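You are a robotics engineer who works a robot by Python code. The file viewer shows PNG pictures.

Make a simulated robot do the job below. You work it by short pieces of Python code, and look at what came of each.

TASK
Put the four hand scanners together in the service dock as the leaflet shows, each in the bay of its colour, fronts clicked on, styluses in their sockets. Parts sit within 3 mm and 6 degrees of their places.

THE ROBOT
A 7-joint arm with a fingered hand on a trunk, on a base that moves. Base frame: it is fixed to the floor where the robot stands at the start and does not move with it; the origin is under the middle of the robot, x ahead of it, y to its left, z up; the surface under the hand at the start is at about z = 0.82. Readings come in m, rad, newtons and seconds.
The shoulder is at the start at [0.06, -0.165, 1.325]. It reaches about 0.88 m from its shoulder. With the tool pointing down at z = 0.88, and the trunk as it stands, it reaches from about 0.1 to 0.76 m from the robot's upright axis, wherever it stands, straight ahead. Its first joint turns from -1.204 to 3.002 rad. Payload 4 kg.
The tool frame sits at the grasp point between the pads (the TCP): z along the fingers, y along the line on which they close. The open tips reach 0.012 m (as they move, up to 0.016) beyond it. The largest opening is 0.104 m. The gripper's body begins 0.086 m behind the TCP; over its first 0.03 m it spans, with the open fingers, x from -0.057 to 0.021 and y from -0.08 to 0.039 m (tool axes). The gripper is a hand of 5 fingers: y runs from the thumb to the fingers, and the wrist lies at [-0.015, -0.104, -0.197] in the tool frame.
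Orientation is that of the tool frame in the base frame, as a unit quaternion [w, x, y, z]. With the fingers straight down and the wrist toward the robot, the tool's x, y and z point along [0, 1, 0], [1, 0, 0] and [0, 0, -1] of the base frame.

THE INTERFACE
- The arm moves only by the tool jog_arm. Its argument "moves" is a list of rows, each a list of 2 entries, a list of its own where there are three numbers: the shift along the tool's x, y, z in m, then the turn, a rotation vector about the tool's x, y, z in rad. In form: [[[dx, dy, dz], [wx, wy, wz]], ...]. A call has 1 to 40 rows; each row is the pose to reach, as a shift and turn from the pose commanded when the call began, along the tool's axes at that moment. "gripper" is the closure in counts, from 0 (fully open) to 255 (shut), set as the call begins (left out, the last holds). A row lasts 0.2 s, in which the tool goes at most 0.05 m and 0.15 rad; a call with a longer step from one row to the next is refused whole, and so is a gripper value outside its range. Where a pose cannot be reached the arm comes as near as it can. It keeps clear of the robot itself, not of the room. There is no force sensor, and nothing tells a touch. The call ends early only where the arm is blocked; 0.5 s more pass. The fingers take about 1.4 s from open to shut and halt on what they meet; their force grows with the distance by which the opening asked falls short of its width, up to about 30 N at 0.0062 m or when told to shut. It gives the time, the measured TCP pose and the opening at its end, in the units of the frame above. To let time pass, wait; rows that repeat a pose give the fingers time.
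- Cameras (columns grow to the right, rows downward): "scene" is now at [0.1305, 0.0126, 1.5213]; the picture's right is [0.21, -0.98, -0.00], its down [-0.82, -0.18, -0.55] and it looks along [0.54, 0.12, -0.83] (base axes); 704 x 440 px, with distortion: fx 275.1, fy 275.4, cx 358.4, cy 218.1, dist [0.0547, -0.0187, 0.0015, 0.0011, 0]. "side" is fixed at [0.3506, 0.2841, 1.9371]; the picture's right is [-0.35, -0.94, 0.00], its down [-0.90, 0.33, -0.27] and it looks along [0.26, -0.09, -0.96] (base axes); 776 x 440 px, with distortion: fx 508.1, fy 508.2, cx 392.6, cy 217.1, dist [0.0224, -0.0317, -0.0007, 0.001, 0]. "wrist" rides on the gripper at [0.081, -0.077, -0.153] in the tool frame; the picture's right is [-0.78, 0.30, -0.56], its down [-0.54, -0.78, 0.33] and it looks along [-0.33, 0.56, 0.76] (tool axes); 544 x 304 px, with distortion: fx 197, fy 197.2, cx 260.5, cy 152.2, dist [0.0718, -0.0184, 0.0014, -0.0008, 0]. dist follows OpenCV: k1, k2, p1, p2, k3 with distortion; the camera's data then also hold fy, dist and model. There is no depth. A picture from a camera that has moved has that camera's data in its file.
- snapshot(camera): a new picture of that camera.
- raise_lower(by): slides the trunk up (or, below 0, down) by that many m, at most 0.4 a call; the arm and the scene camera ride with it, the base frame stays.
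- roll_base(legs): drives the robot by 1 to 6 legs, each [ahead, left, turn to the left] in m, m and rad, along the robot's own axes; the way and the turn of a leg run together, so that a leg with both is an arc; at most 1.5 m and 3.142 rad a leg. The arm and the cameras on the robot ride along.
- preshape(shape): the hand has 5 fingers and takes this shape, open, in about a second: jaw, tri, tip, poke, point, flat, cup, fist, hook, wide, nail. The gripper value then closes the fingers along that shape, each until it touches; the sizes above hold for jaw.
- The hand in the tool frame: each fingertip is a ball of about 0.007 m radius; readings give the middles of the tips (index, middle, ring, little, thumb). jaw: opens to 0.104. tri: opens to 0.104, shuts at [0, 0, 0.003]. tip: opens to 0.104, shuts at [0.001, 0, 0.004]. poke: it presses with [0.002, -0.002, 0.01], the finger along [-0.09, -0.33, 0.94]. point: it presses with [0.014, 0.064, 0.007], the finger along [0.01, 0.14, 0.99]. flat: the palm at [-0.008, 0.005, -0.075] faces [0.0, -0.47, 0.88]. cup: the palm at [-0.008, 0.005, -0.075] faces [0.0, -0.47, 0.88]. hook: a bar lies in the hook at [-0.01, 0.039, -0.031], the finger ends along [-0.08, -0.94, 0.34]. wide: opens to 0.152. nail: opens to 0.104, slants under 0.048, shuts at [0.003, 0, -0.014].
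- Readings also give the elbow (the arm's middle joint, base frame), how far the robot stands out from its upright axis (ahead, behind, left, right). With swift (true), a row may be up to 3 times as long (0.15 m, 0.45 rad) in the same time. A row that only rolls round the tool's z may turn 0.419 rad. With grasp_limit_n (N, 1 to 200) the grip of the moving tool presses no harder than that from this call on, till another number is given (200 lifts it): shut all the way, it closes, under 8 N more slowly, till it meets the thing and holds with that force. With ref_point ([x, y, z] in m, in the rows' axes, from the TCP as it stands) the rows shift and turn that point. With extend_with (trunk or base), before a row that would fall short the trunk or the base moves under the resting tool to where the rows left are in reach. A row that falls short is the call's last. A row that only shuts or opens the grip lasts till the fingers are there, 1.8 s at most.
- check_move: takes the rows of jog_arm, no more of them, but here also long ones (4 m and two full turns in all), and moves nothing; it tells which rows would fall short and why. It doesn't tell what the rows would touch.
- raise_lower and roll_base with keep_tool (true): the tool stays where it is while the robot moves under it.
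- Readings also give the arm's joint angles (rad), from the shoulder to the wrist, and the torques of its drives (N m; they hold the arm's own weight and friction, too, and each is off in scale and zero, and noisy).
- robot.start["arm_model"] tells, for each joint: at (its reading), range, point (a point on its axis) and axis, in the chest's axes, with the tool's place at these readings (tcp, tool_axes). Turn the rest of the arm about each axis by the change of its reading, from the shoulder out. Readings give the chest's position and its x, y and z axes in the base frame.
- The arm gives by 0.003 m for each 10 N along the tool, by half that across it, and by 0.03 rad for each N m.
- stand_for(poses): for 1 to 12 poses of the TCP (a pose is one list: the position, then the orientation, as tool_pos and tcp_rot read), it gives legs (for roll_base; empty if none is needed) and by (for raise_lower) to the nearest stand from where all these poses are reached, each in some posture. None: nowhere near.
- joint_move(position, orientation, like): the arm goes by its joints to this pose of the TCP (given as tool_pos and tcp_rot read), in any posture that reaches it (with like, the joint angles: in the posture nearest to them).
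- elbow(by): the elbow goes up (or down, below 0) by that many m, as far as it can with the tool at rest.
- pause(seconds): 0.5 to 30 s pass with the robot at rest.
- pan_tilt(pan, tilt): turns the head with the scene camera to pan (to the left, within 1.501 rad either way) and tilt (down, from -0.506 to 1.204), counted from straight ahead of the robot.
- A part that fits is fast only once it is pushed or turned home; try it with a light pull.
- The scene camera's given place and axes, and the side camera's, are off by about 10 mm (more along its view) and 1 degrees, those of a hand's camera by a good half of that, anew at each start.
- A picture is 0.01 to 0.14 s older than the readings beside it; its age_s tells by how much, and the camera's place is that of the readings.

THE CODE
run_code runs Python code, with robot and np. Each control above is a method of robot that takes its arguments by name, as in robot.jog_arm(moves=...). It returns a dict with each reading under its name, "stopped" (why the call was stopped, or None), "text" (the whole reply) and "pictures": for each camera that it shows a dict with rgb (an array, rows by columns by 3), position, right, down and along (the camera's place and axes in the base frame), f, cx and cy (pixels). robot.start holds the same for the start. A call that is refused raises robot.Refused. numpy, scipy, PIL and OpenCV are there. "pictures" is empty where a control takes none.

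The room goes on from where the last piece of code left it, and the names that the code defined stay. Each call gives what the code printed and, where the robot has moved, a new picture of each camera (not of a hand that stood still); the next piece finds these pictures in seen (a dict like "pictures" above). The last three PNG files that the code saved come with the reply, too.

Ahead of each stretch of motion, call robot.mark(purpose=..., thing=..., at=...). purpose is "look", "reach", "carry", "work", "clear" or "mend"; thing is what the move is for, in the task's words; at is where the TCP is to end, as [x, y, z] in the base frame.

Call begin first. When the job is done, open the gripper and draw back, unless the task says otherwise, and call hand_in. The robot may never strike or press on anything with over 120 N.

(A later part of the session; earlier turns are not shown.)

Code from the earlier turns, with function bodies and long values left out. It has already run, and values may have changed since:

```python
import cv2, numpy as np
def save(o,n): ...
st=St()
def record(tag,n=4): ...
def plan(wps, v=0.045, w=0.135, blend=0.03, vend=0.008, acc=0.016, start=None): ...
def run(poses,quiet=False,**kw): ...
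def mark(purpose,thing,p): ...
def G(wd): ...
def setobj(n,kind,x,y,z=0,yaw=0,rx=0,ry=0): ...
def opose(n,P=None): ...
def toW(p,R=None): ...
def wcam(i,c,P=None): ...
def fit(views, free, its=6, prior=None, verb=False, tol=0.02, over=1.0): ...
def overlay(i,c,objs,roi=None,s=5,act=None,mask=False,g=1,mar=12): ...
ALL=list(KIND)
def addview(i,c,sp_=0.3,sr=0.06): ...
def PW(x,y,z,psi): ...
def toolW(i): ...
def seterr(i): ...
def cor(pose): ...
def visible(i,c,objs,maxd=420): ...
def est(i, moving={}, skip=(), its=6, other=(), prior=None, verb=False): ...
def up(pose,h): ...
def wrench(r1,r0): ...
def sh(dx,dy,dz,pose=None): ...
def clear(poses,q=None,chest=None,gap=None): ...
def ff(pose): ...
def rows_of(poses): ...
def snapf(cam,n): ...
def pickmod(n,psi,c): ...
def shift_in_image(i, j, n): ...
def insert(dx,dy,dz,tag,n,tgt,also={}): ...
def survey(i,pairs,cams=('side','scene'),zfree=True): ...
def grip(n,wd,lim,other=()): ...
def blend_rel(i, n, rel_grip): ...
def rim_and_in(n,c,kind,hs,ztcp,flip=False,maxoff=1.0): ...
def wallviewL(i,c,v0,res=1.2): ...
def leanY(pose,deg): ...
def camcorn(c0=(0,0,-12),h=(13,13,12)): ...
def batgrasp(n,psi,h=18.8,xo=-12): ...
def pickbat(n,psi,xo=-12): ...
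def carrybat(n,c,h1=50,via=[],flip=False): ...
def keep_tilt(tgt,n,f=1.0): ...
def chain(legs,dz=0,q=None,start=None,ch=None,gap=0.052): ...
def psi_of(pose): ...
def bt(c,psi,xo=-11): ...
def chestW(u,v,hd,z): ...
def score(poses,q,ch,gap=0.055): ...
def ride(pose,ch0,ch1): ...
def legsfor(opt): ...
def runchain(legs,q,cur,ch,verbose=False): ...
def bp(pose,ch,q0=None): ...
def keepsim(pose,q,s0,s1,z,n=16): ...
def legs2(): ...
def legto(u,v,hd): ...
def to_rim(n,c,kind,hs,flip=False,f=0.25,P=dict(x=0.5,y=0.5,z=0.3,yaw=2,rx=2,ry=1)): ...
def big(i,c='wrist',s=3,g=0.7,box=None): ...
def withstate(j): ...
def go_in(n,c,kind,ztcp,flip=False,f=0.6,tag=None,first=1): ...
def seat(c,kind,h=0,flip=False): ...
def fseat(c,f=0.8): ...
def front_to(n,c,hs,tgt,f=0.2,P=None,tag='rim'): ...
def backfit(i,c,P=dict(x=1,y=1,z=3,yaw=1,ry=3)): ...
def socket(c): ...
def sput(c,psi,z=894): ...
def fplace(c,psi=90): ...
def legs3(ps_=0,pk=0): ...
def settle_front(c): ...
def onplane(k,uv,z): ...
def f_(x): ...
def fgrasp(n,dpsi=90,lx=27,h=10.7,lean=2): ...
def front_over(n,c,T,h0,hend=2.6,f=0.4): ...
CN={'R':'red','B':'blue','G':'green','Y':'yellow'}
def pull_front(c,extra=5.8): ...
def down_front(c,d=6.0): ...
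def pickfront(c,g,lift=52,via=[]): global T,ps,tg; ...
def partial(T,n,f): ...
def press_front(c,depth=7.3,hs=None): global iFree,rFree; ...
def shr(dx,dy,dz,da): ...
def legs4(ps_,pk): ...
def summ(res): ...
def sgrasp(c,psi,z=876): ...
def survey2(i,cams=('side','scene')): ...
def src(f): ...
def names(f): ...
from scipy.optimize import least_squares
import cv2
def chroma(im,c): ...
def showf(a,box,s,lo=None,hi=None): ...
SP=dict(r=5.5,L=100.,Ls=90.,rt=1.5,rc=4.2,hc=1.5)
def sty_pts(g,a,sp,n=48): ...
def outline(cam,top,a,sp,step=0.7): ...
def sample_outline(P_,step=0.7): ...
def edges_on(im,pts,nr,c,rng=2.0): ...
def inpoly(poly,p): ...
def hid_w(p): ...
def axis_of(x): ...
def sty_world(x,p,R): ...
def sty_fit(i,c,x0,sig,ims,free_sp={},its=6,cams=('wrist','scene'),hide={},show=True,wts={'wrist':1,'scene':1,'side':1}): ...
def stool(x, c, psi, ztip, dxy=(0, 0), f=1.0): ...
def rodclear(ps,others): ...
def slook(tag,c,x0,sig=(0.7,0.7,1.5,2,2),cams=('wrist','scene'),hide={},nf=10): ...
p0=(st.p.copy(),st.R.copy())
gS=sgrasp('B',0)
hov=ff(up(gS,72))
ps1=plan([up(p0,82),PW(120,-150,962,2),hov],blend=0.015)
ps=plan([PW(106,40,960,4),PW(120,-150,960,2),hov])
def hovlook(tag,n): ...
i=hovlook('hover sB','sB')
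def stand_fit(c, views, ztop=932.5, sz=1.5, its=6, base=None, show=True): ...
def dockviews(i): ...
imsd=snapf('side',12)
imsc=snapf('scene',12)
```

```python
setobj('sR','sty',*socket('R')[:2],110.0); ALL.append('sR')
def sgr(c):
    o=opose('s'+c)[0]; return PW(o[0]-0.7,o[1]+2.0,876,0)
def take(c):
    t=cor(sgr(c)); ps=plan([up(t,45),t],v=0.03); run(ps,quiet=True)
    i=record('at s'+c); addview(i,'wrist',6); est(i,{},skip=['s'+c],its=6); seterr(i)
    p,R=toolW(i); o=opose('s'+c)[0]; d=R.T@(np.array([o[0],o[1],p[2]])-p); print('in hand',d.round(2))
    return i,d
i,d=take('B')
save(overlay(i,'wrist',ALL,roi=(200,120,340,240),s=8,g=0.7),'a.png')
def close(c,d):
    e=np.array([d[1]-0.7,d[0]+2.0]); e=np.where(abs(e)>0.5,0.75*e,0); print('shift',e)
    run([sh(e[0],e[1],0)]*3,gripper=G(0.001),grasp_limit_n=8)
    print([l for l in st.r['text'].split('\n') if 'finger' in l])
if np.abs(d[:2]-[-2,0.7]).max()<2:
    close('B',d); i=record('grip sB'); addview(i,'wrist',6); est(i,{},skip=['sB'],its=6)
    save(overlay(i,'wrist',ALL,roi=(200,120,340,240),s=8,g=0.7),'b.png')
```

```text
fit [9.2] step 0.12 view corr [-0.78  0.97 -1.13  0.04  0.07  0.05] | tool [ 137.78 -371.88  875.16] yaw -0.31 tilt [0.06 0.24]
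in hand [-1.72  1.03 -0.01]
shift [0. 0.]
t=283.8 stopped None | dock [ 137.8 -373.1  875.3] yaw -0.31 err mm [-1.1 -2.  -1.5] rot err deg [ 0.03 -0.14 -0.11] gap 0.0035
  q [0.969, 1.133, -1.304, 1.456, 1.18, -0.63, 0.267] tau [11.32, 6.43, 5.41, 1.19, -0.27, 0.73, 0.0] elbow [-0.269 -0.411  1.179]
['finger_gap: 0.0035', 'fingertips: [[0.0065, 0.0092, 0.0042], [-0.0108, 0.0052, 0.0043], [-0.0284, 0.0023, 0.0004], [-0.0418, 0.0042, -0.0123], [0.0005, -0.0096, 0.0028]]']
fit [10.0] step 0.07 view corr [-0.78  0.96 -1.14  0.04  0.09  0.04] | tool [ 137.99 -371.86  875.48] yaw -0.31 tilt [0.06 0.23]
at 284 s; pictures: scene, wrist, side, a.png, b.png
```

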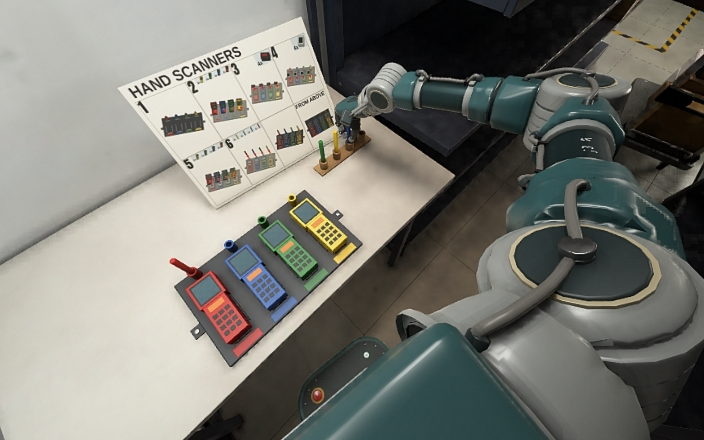

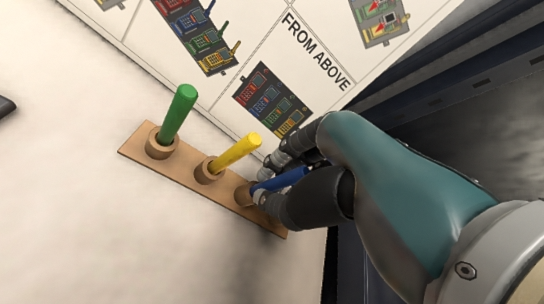

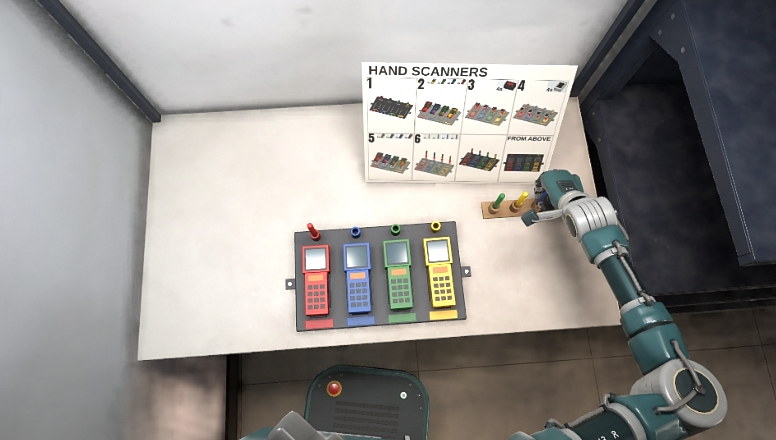

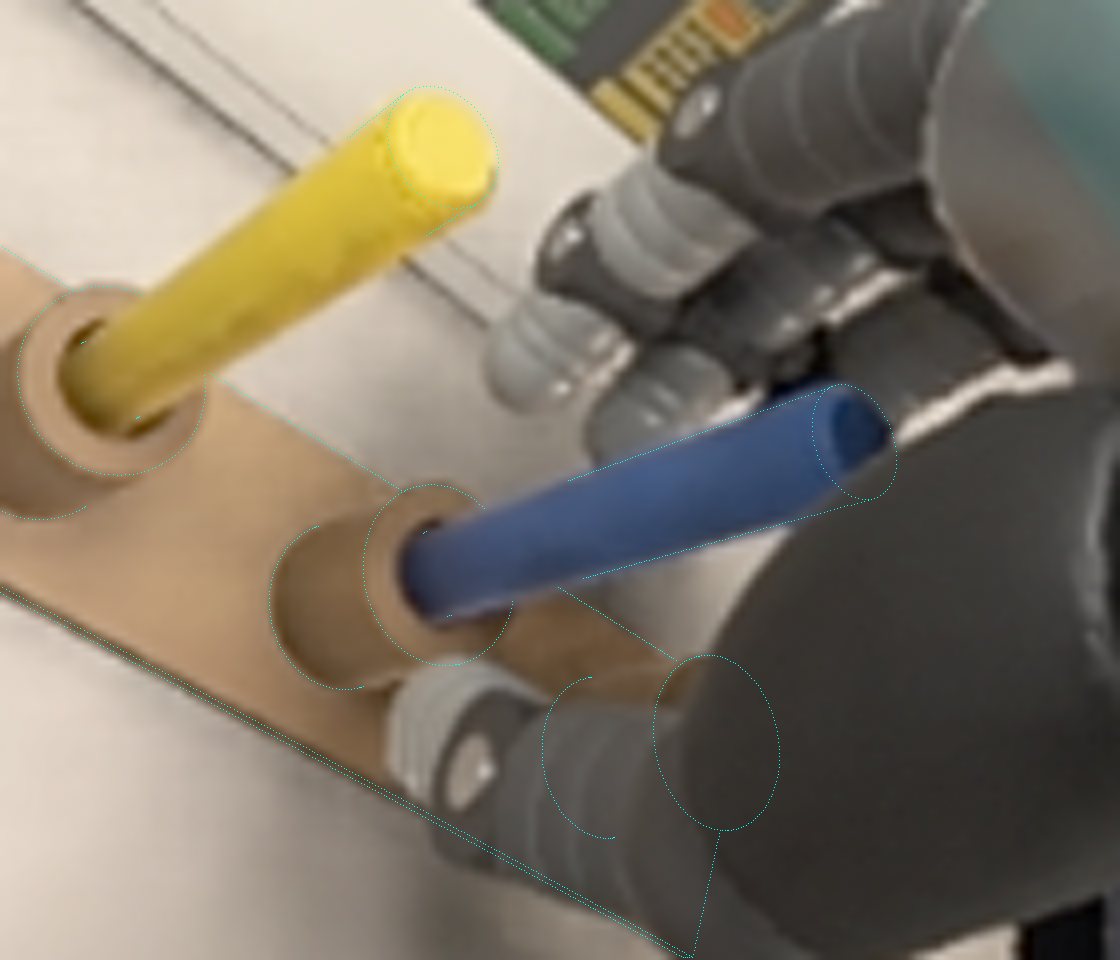

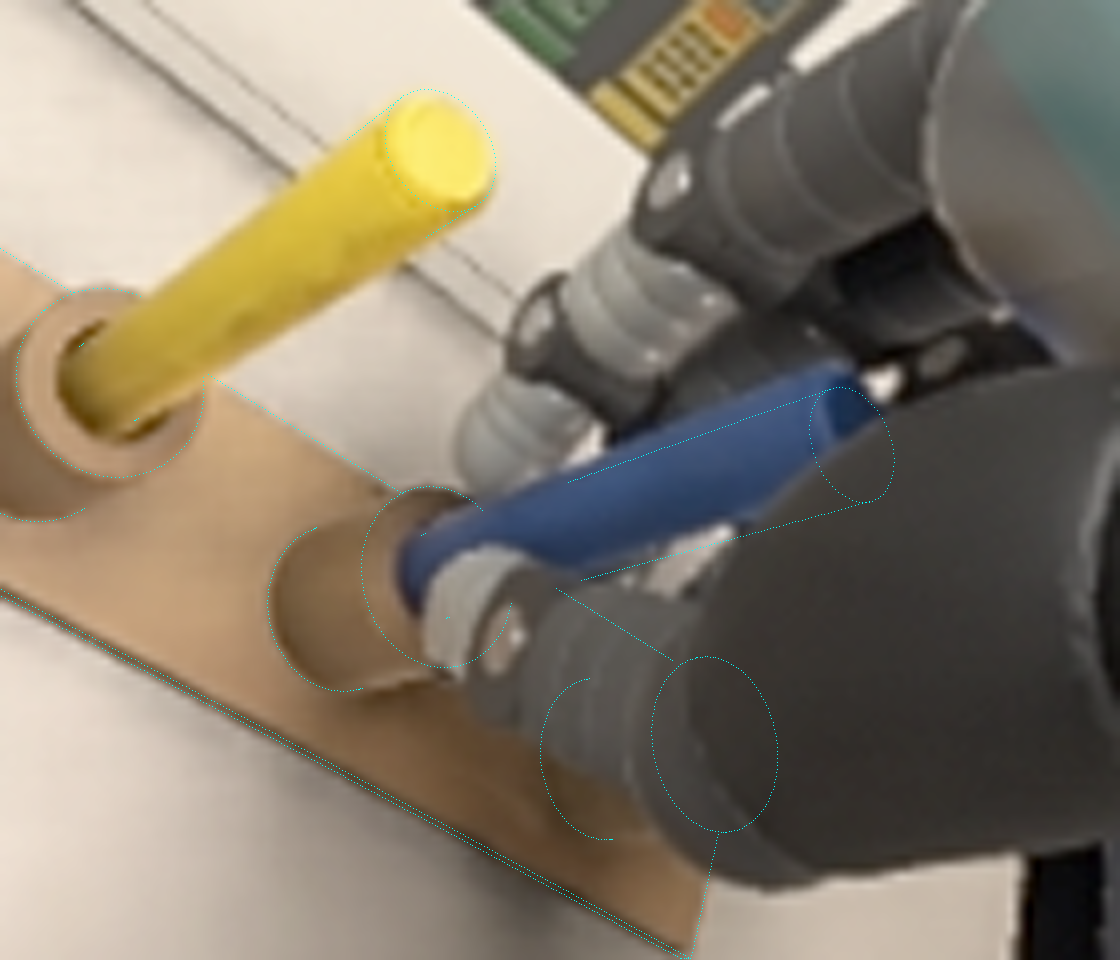

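```python
r=robot.snapshot(camera='wrist'); print([k for k in r.keys()]); print(r['text'][:600])
XS=np.array([-1.4,0.55,-51.3,-1.25,-3.0])
FF=np.array([0.0,-0.0008,0.0])
def carryplan(c,psi,x,mid):
    p0=(st.p.copy(),st.R.copy()); t=stool(x,c,psi,866); a=toW(st.p)
    lift=[up(p0,h) for h in (6,15,27,42)]
    w=[PW(a[0]-12,a[1],a[2]+62,0),PW(95,a[1]+18,952,0)]+mid+[ff(up(t,26)),ff(t)]
    ps=lift+plan(w,start=lift[-1],blend=0.02)
    clear(ps); print(len(ps),robot.check_move(moves=rows_of(ps))['text'][:40]); print(np.array([toW(p[0]) for p in ps]).round(0).tolist())
    return ps
ps=carryplan('B',5,XS,[PW(92,-150,950,3)])
rodclear(ps,['sY','sG','sR'])
```

```text
['stopped', 'text', 'taken', 'pictures']
taken
sim ok True q_end [ 0.97  0.5  -1.41  1.99  0.39 -1.36  1.22] margin 0.42 maxstep 0.14 elbow [-128. -280. 1093.] {'leaflet': (51, 'fing'), 'styl': (-10, 'thumb')}
18 every row is in reach
fingertips at the 
[[139.0, -371.0, 883.0], [139.0, -371.0, 892.0], [139.0, -371.0, 904.0], [139.0, -371.0, 919.0], [131.0, -371.0, 931.0], [109.0, -361.0, 946.0], [95.0, -329.0, 952.0], [94.0, -287.0, 951.0], [93.0, -245.0, 951.0], [93.0, -203.0, 951.0], [92.0, -161.0, 950.0], [93.0, -119.0, 949.0], [95.0, -77.0, 947.0], [96.0, -35.0, 945.0], [98.0, 7.0, 943.0], [99.0, 43.0, 940.0], [99.0, 48.0, 923.0], [99.0, 48.0, 915.0]]
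rod clear {'sY': 31.5, 'sG': 33.8, 'sR': 76.9}
at 284 s; pictures: scene, wrist, side
```

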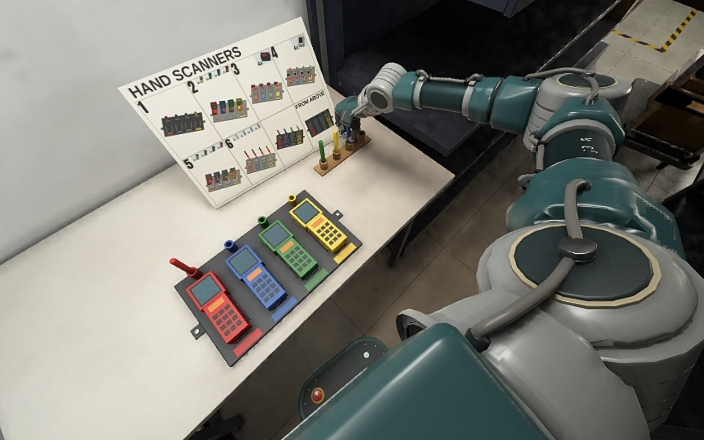

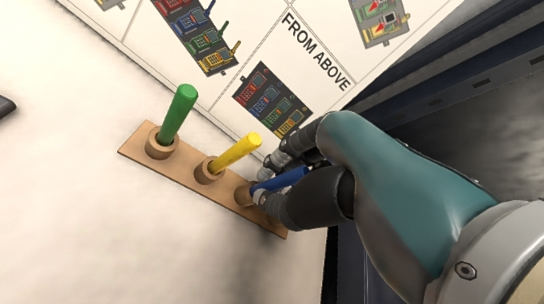

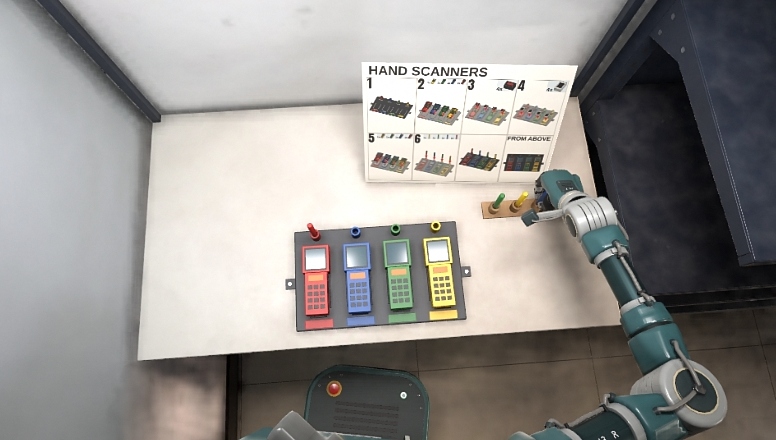

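```python
mark('carry','blue stylus',stool(XS,'B',5,830)[0])
ALL.remove('sB'); run(ps)
print([l for l in st.r['text'].split('\n') if 'finger' in l])
i,z,ims=slook('over B socket','B',XS,sig=(0.7,0.7,1.5,3,3),cams=('wrist',))
save(overlay(i,'wrist',ALL,roi=(170,130,330,260),s=8,g=0.7),'a.png')
```

```text
t=287.9 stopped None | dock [ 99.7  47.1 914.2] yaw 4.55 err mm [ 0.3 -1.2 -0.9] rot err deg [ 0.17 -0.18 -0.41] gap 0.0024
  q [0.949, 0.499, -1.396, 1.995, 0.375, -1.37, 1.218] tau [12.45, -0.92, 4.47, 3.2, -1.01, 0.35, -0.01] elbow [-0.13  -0.277  1.087]
['finger_gap: 0.0024', 'fingertips: [[0.0065, 0.0092, 0.0042], [-0.01, 0.0047, 0.0042], [-0.0284, 0.0023, 0.0004], [-0.0418, 0.0042, -0.0123], [0.0005, -0.0096, 0.0028]]']
fit [7.9, 7.1, 0.0] step 0.14 view corr [-0.94 -2.21 -0.65  0.15  0.11  0.02] | tool [ 99.08  47.5  915.96] yaw 4.69 tilt [ 1.93 -2.9 ]
sty [  0.72   0.54 -50.17  -1.49  -1.23] +- [0.39 0.42 0.67 0.25 0.27] {'wrist': 152}
 top [ 97.99  47.95 966.18] tip [101.14  48.56 865.73] shoulder [100.89  48.51 873.72] lean W deg [1.8  0.35]
 tip - socket [0.84 2.4  7.97]  shoulder - socket [ 0.59  2.35 15.96]
at 288 s; pictures: scene, wrist, side, sty.png, a.png
```

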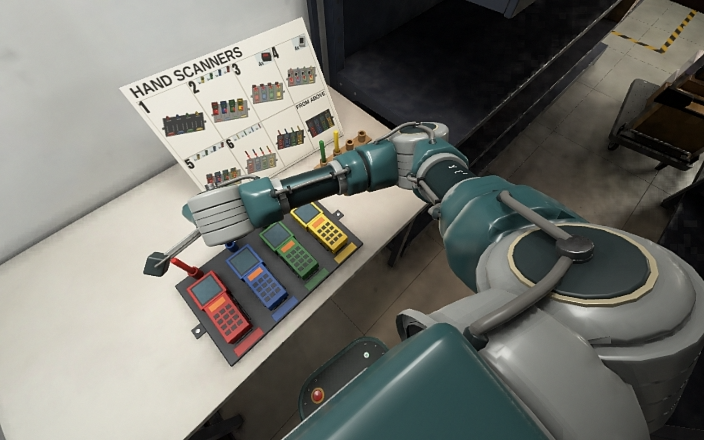

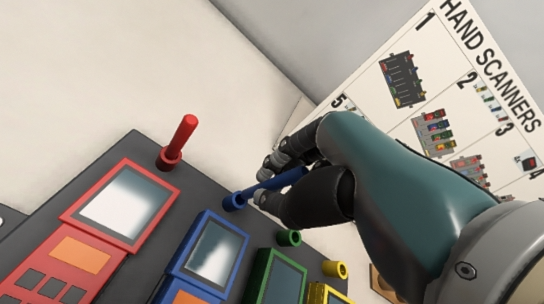

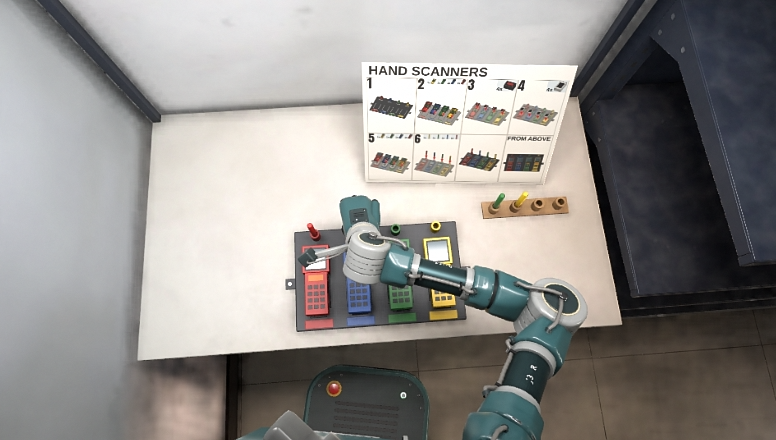

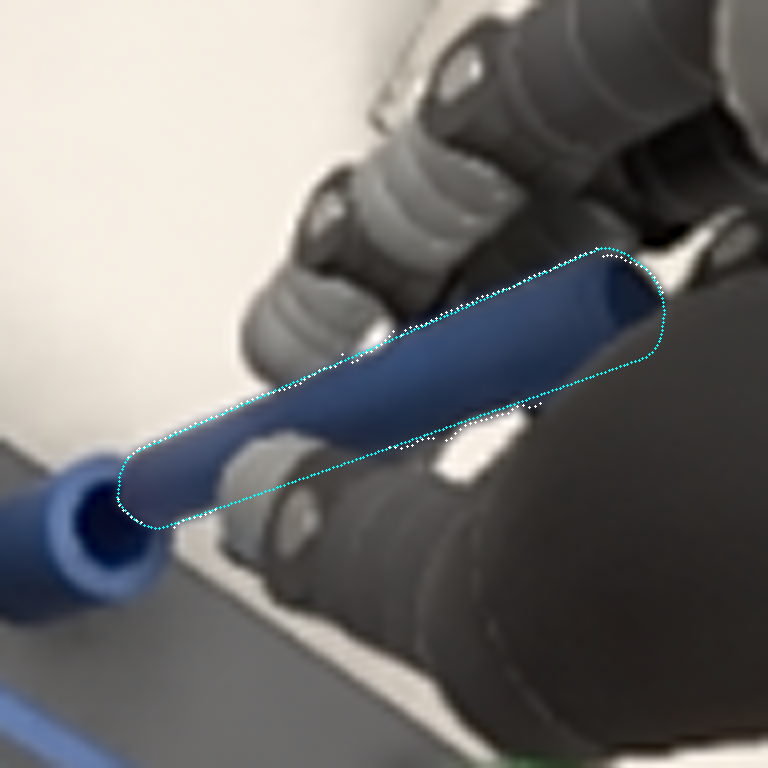

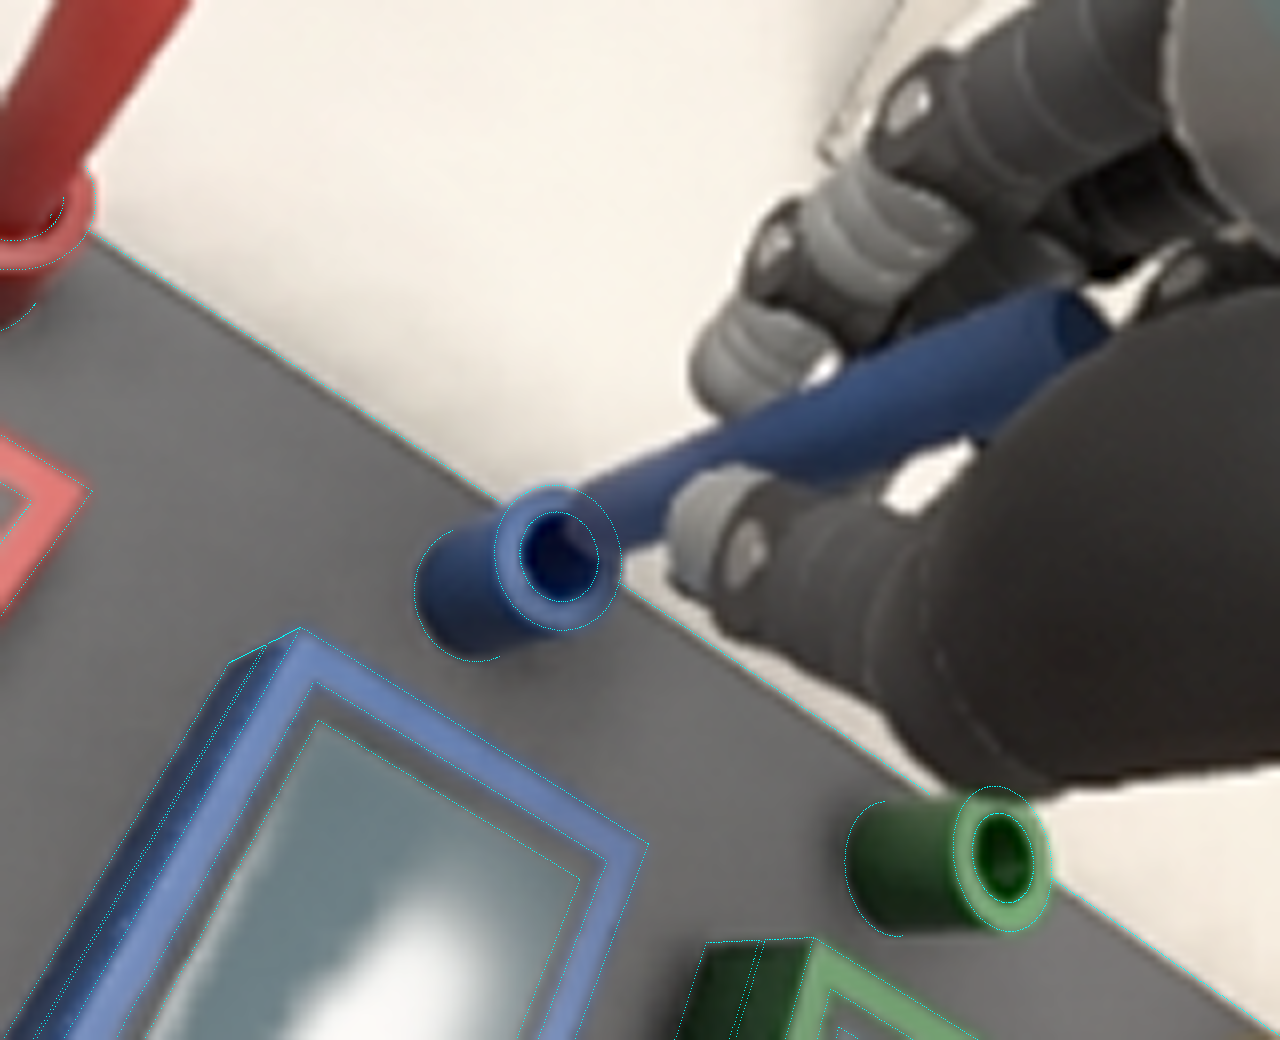

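```python
def insert(c,psi,x):
    ts=[cor(stool(x,c,psi,h)) for h in (863,860.5,856,850,843,836,832,830)]
    r0=st.r; run(ts); wrench(st.r,r0)
    return slook('in %s socket'%c,c,x,sig=(0.4,0.4,2,1.5,1.5),cams=('wrist',))
XB=z.copy()
i,z,ims=insert('B',5,XB)
save(overlay(i,'wrist',ALL,roi=(200,140,330,240),s=10,g=0.7),'a.png')
```

```text
t=289.9 stopped None | dock [ 99.5  44.5 881.5] yaw 5.22 err mm [-0.6 -1.7  2.1] rot err deg [ 0.33 -0.2  -0.02] gap 0.0024
  q [0.902, 0.494, -1.414, 1.92, 0.358, -1.3, 1.196] tau [11.29, 0.29, 3.81, 2.85, -0.73, 0.24, -0.1] elbow [-0.139 -0.276  1.078]
F [1.3 2.9 1.7] M [-0.54  0.11 -0.36] | F only [0.6 0.6 1.8]
fit [7.5, 7.2, 0.0] step 0.10 view corr [-0.51 -0.51  1.5   0.14 -0.07  0.15] | tool [ 99.81  45.52 880.5 ] yaw 5.25 tilt [ 1.64 -1.29]
sty [  0.82   0.26 -51.37  -2.69  -0.38] +- [0.27 0.29 0.93 0.86 0.94] {'wrist': 122}
 top [ 98.96  47.32 931.93] tip [100.98  45.44 831.47] shoulder [100.82  45.59 839.47] lean W deg [ 1.16 -1.07]
 tip - socket [  0.69  -0.72 -26.29]  shoulder - socket [  0.53  -0.57 -18.29]
at 290 s; pictures: scene, wrist, side, sty.png, a.png
```

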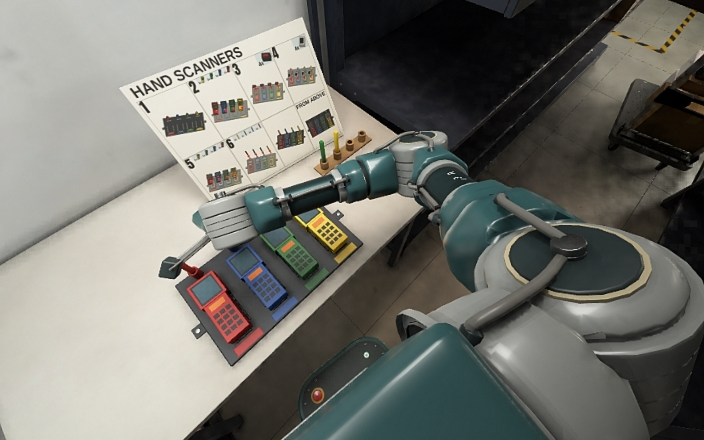

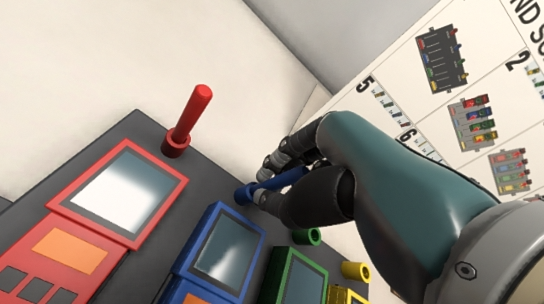

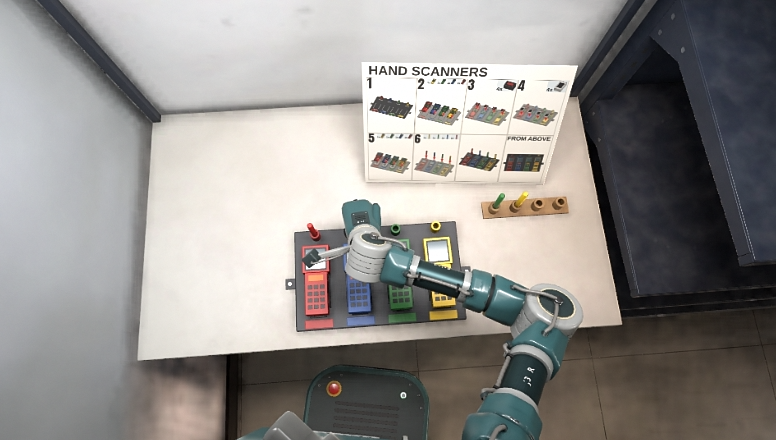

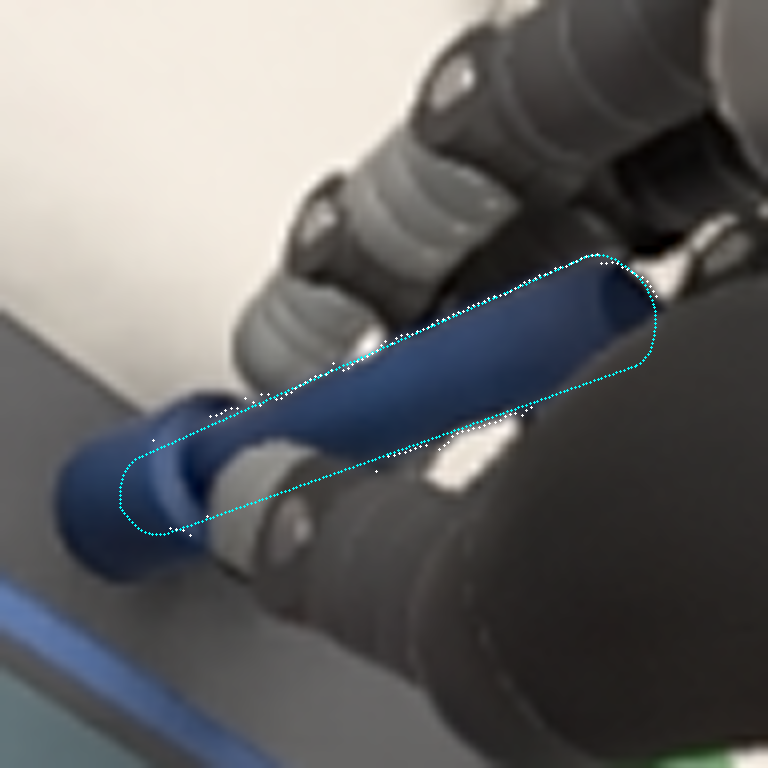

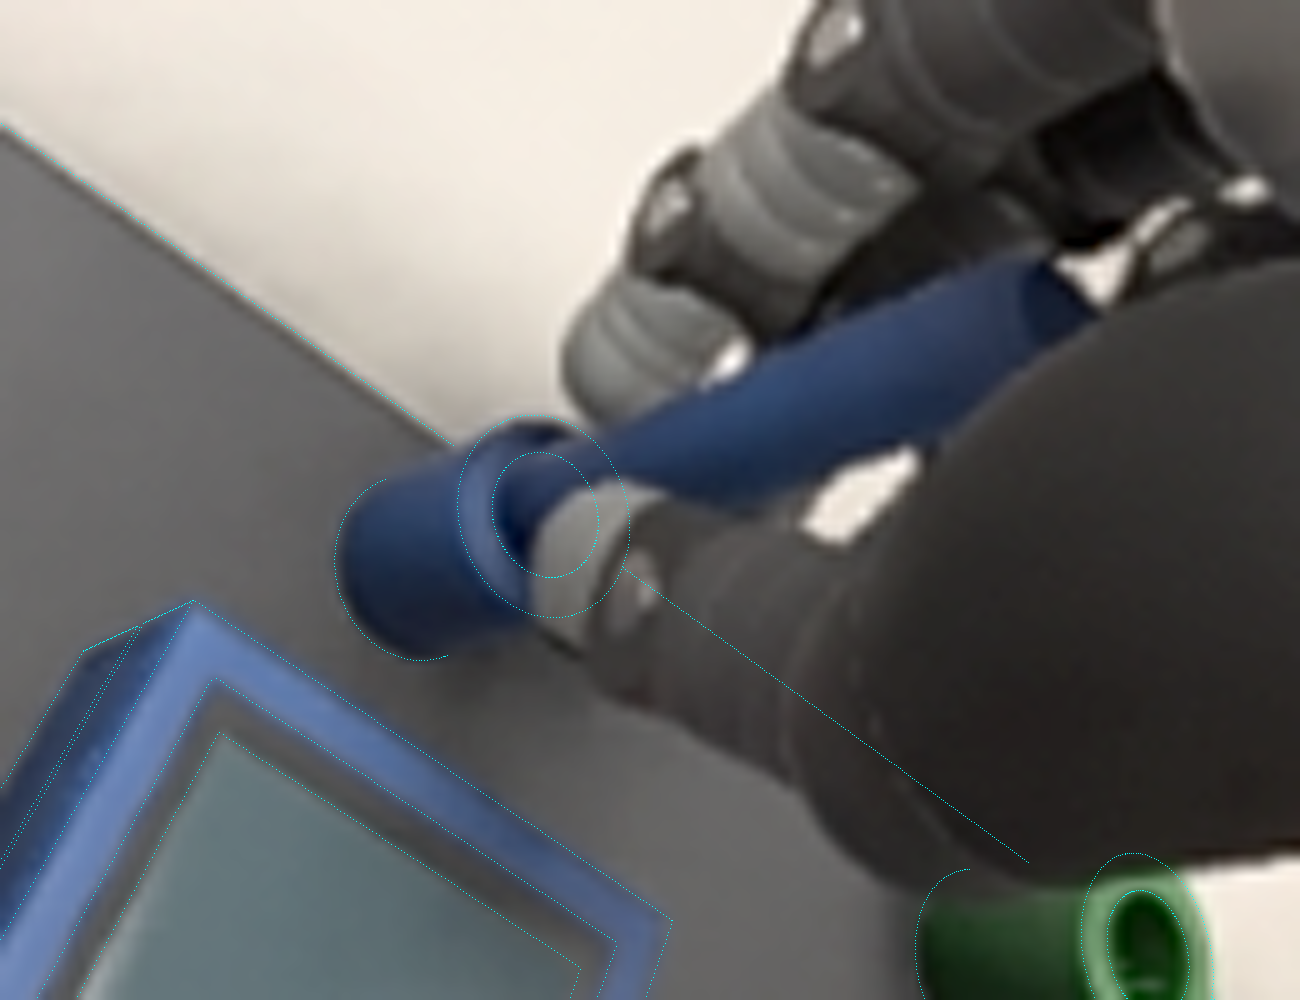

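```python
def letgo(c):
    mark('clear',CN[c]+' stylus',up((st.p,st.R),72)[0])
    p0=(st.p.copy(),st.R.copy())
    run([up(p0,h) for h in (0.5,0.8,1.0,14,42,72)],gripper=G(0.032),quiet=True)
    setobj('s'+c,'sty',*socket(c)[:2],110.0)
    print([l for l in st.r['text'].split('\n') if 'finger_gap' in l])
print(CN)
letgo('B')
FF=np.array([-0.0010,-0.0002,-0.0008])
gS=sgr('Y'); hov=ff(up(gS,72))
mark('reach','yellow stylus',gS[0])
ps=plan([PW(112,-100,958,3),hov]); clear(ps); run(ps)
ALL.append('sB')
i=hovlook('hover sY','sY')
save(overlay(i,'wrist',ALL,roi=(50,80,310,240),s=5,g=0.8),'a.png')
imsd=snapf('side',12); imsc=snapf('scene',12)
for c in 'RB': stand_fit(c,[(i,'side',imsd),(i,'scene',imsc)],ztop=931)
```

```text
{'R': 'red', 'B': 'blue', 'G': 'green', 'Y': 'yellow'}
['finger_gap: 0.031']
sim ok True q_end [ 1.04  1.16 -1.24  1.66  1.1  -0.83  0.43] margin 0.46 maxstep 0.11 elbow [-273. -414. 1195.] {'leaflet': (82, 'fing'), 'styl': (12, 'thumb')}
t=295.4 stopped None | dock [ 138.4 -322.8  948.8] yaw 0.01 err mm [-0.7 -1.8  0. ] rot err deg [0.16 0.02 0.01] gap 0.031
  q [1.042, 1.168, -1.232, 1.676, 1.098, -0.834, 0.433] tau [11.15, 5.75, 5.81, 1.5, -0.47, 0.74, -0.01] elbow [-0.275 -0.415  1.194]
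fit [12.2, 0.0, 7.8] step 0.32 view corr [-1.59  0.69  0.24 -0.01  0.19 -0.22] | tool [ 138.32 -321.92  948.84] yaw -0.02 tilt [0.19 0.1 ]
top in tool [-1.66  0.62 24.83]
R top-socket [-7.400e-01  4.000e-02  7.252e+01] +- [0.76 0.42 0.89] lean deg 0.53 middle off [-0.27  0.13] bias [0.14 0.06]
B top-socket [-2.000e-02 -2.200e-01  7.279e+01] +- [0.79 0.39 1.  ] lean deg 0.03 middle off [ 0.01 -0.22] bias [0.11 0.05]
at 295 s; pictures: scene, wrist, side, a.png, standR.png, standB.png
```

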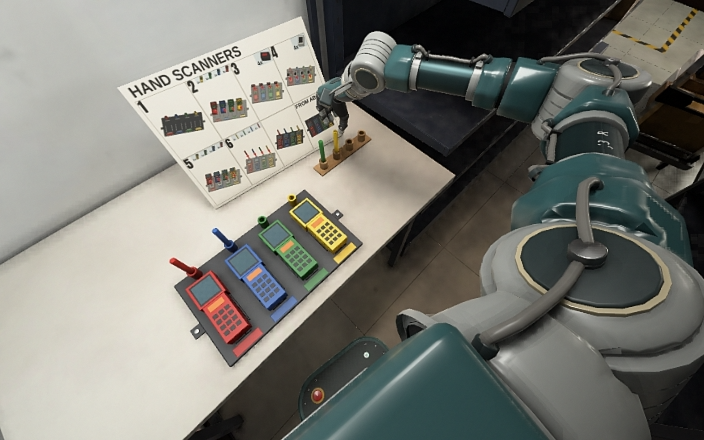

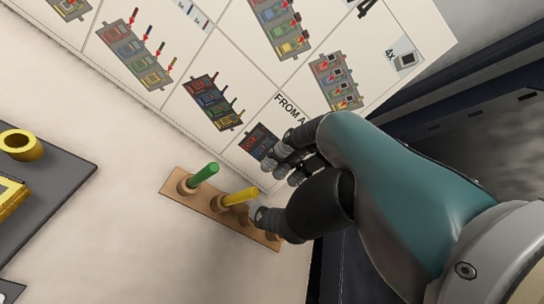

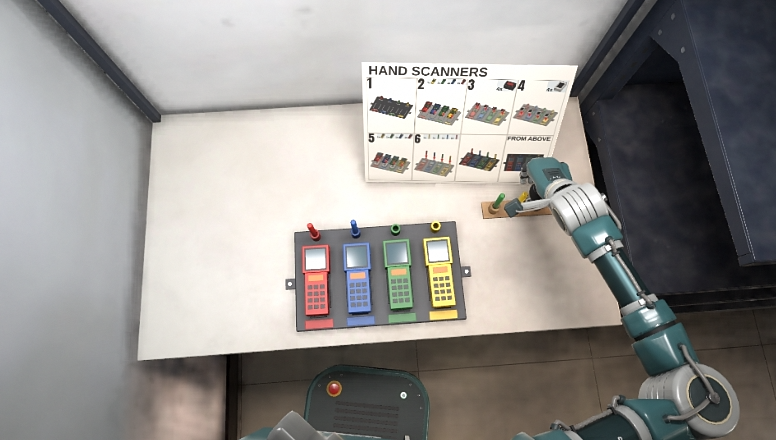

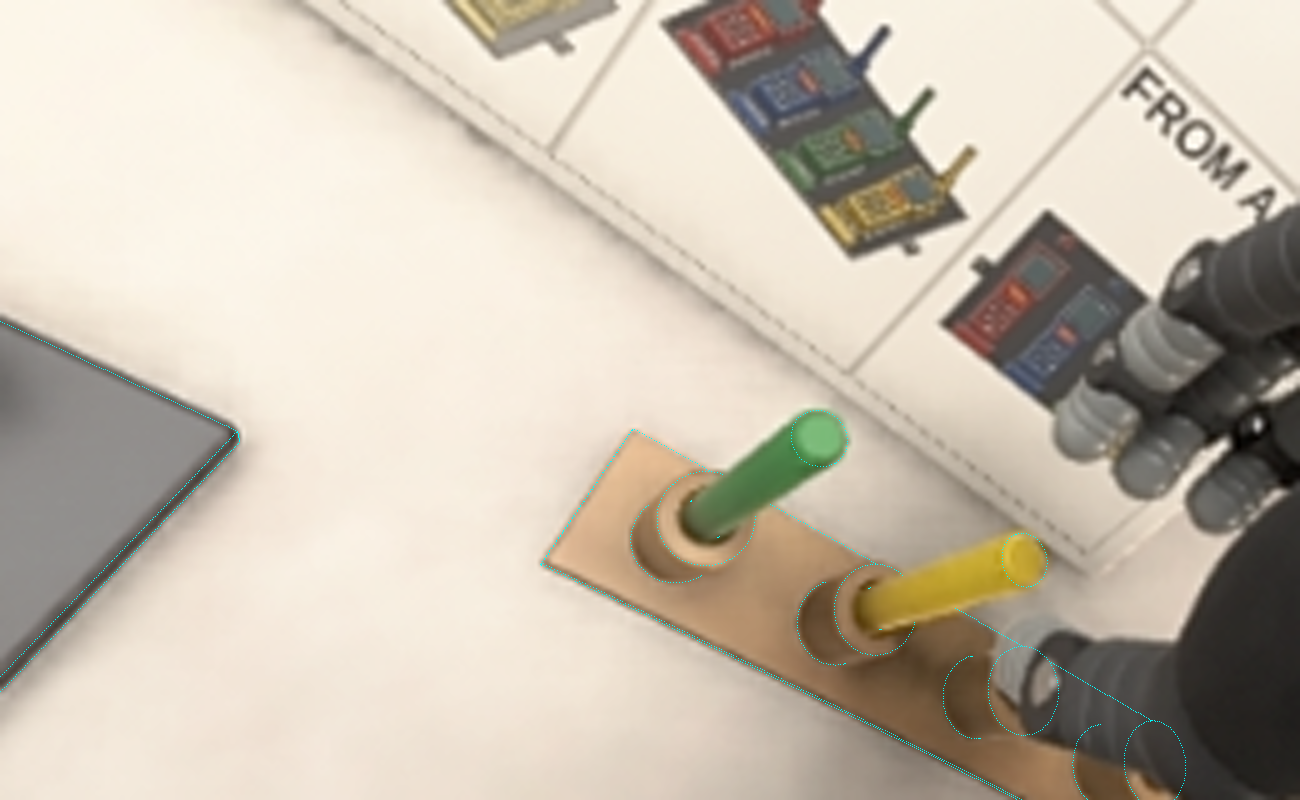

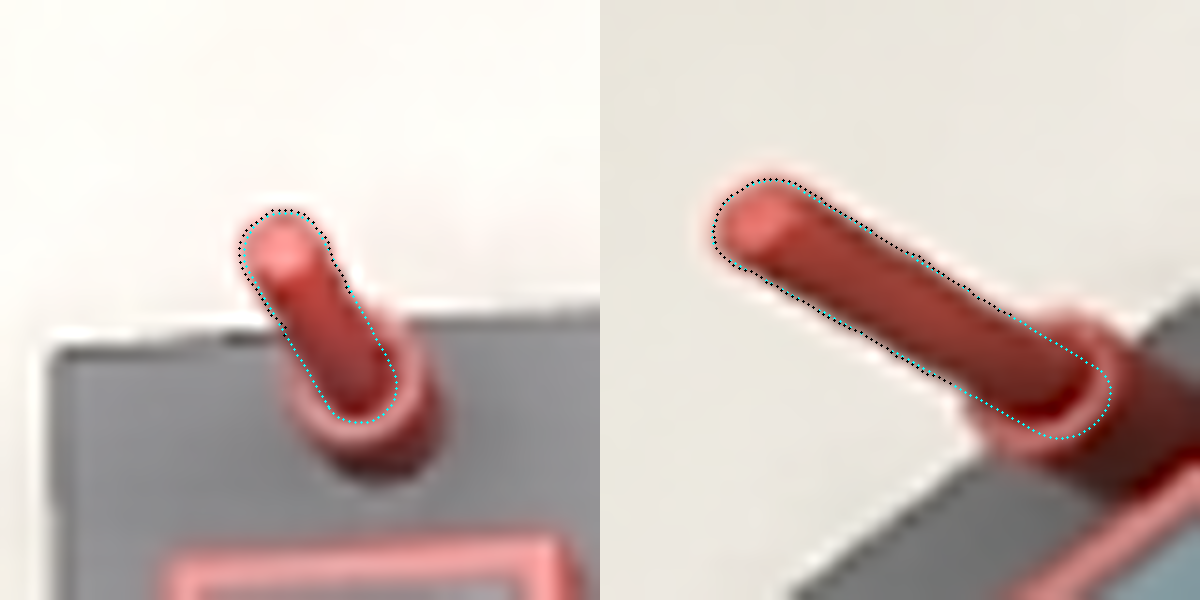

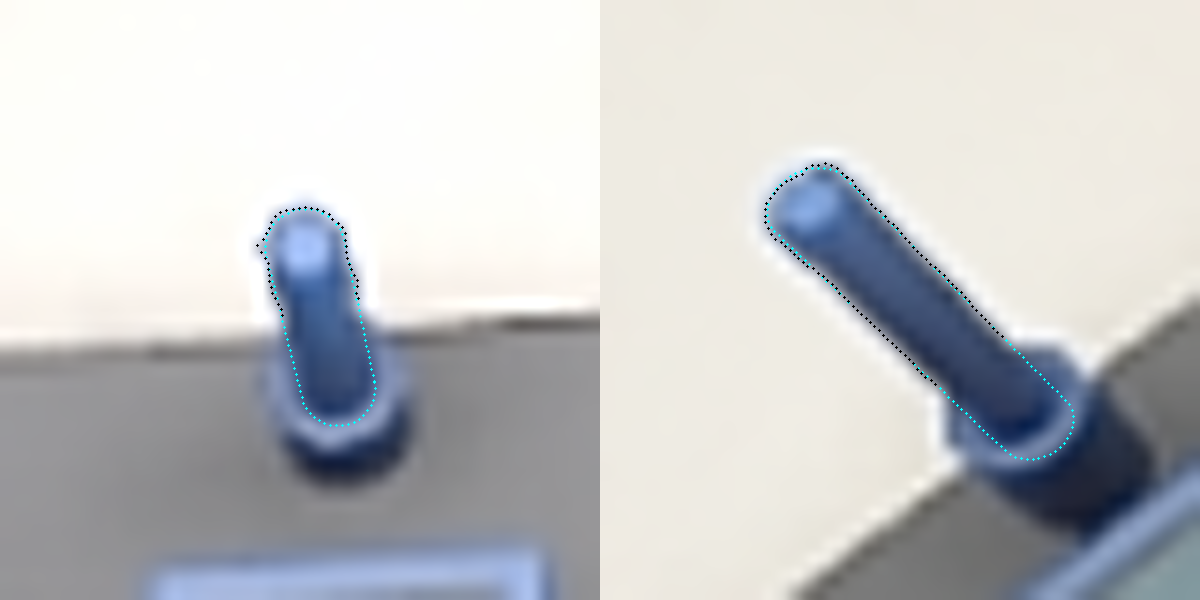

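```python
i,d=take('Y')
save(overlay(i,'wrist',ALL,roi=(200,120,340,240),s=8,g=0.7),'a.png')
if np.abs(d[:2]-[-2,0.7]).max()<2:
    close('Y',d); i=record('grip sY'); addview(i,'wrist',6); est(i,{},skip=['sY'],its=6)
    save(overlay(i,'wrist',ALL,roi=(200,120,340,240),s=8,g=0.7),'b.png')
    XS=np.array([-0.4,0.55,-50.6,-1.3,-2.1])
    FF=np.array([0.0,-0.0008,0.0])
    ps=carryplan('Y',0,XS,[PW(92,-240,950,0)])
    rodclear(ps,['sB','sG','sR'])
```

```text
fit [10.7] step 0.20 view corr [-0.48  0.29  0.13  0.13  0.02  0.11] | tool [ 137.69 -321.19  875.27] yaw 0.15 tilt [ 0.11 -0.21]
in hand [-2.32  1.21  0.  ]
shift [0.38163937 0.        ]
t=298.5 stopped None | dock [ 138.6 -322.2  876.1] yaw 0.10 err mm [-0.8 -1.6  0.1] rot err deg [ 0.21 -0.06  0.08] gap 0.0043
  q [0.922, 1.103, -1.26, 1.578, 0.99, -0.693, 0.468] tau [11.1, 6.46, 5.47, 1.77, -0.41, 0.73, 0.01] elbow [-0.267 -0.409  1.168]
['finger_gap: 0.0043', 'fingertips: [[0.0061, 0.0068, 0.0041], [-0.0105, 0.0088, 0.0051], [-0.0273, 0.0016, 0.0005], [-0.0421, 0.0037, -0.0124], [0.0006, -0.0105, 0.0023]]']
fit [7.7] step 0.02 view corr [ 0.06 -0.08 -0.13 -0.03  0.17  0.06] | tool [ 138.11 -321.28  875.78] yaw 0.15 tilt [-0.  0.]
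sim ok True q_end [ 0.91  0.95 -1.27  2.03  0.56 -1.08  1.04] margin 0.45 maxstep 0.12 elbow [-231. -384. 1138.] {'leaflet': (54, 'fing'), 'styl': (-10, 'thumb')}
13 every row is in reach
fingertips at the 
[[139.0, -321.0, 882.0], [139.0, -321.0, 891.0], [139.0, -321.0, 903.0], [139.0, -321.0, 918.0], [132.0, -321.0, 930.0], [112.0, -312.0, 944.0], [94.0, -285.0, 951.0], [93.0, -246.0, 950.0], [94.0, -207.0, 948.0], [97.0, -169.0, 945.0], [99.0, -137.0, 940.0], [100.0, -133.0, 923.0], [100.0, -133.0, 916.0]]
rod clear {'sB': 167.8, 'sG': 32.4, 'sR': 257.7}
at 299 s; pictures: scene, wrist, side, a.png, b.png
```

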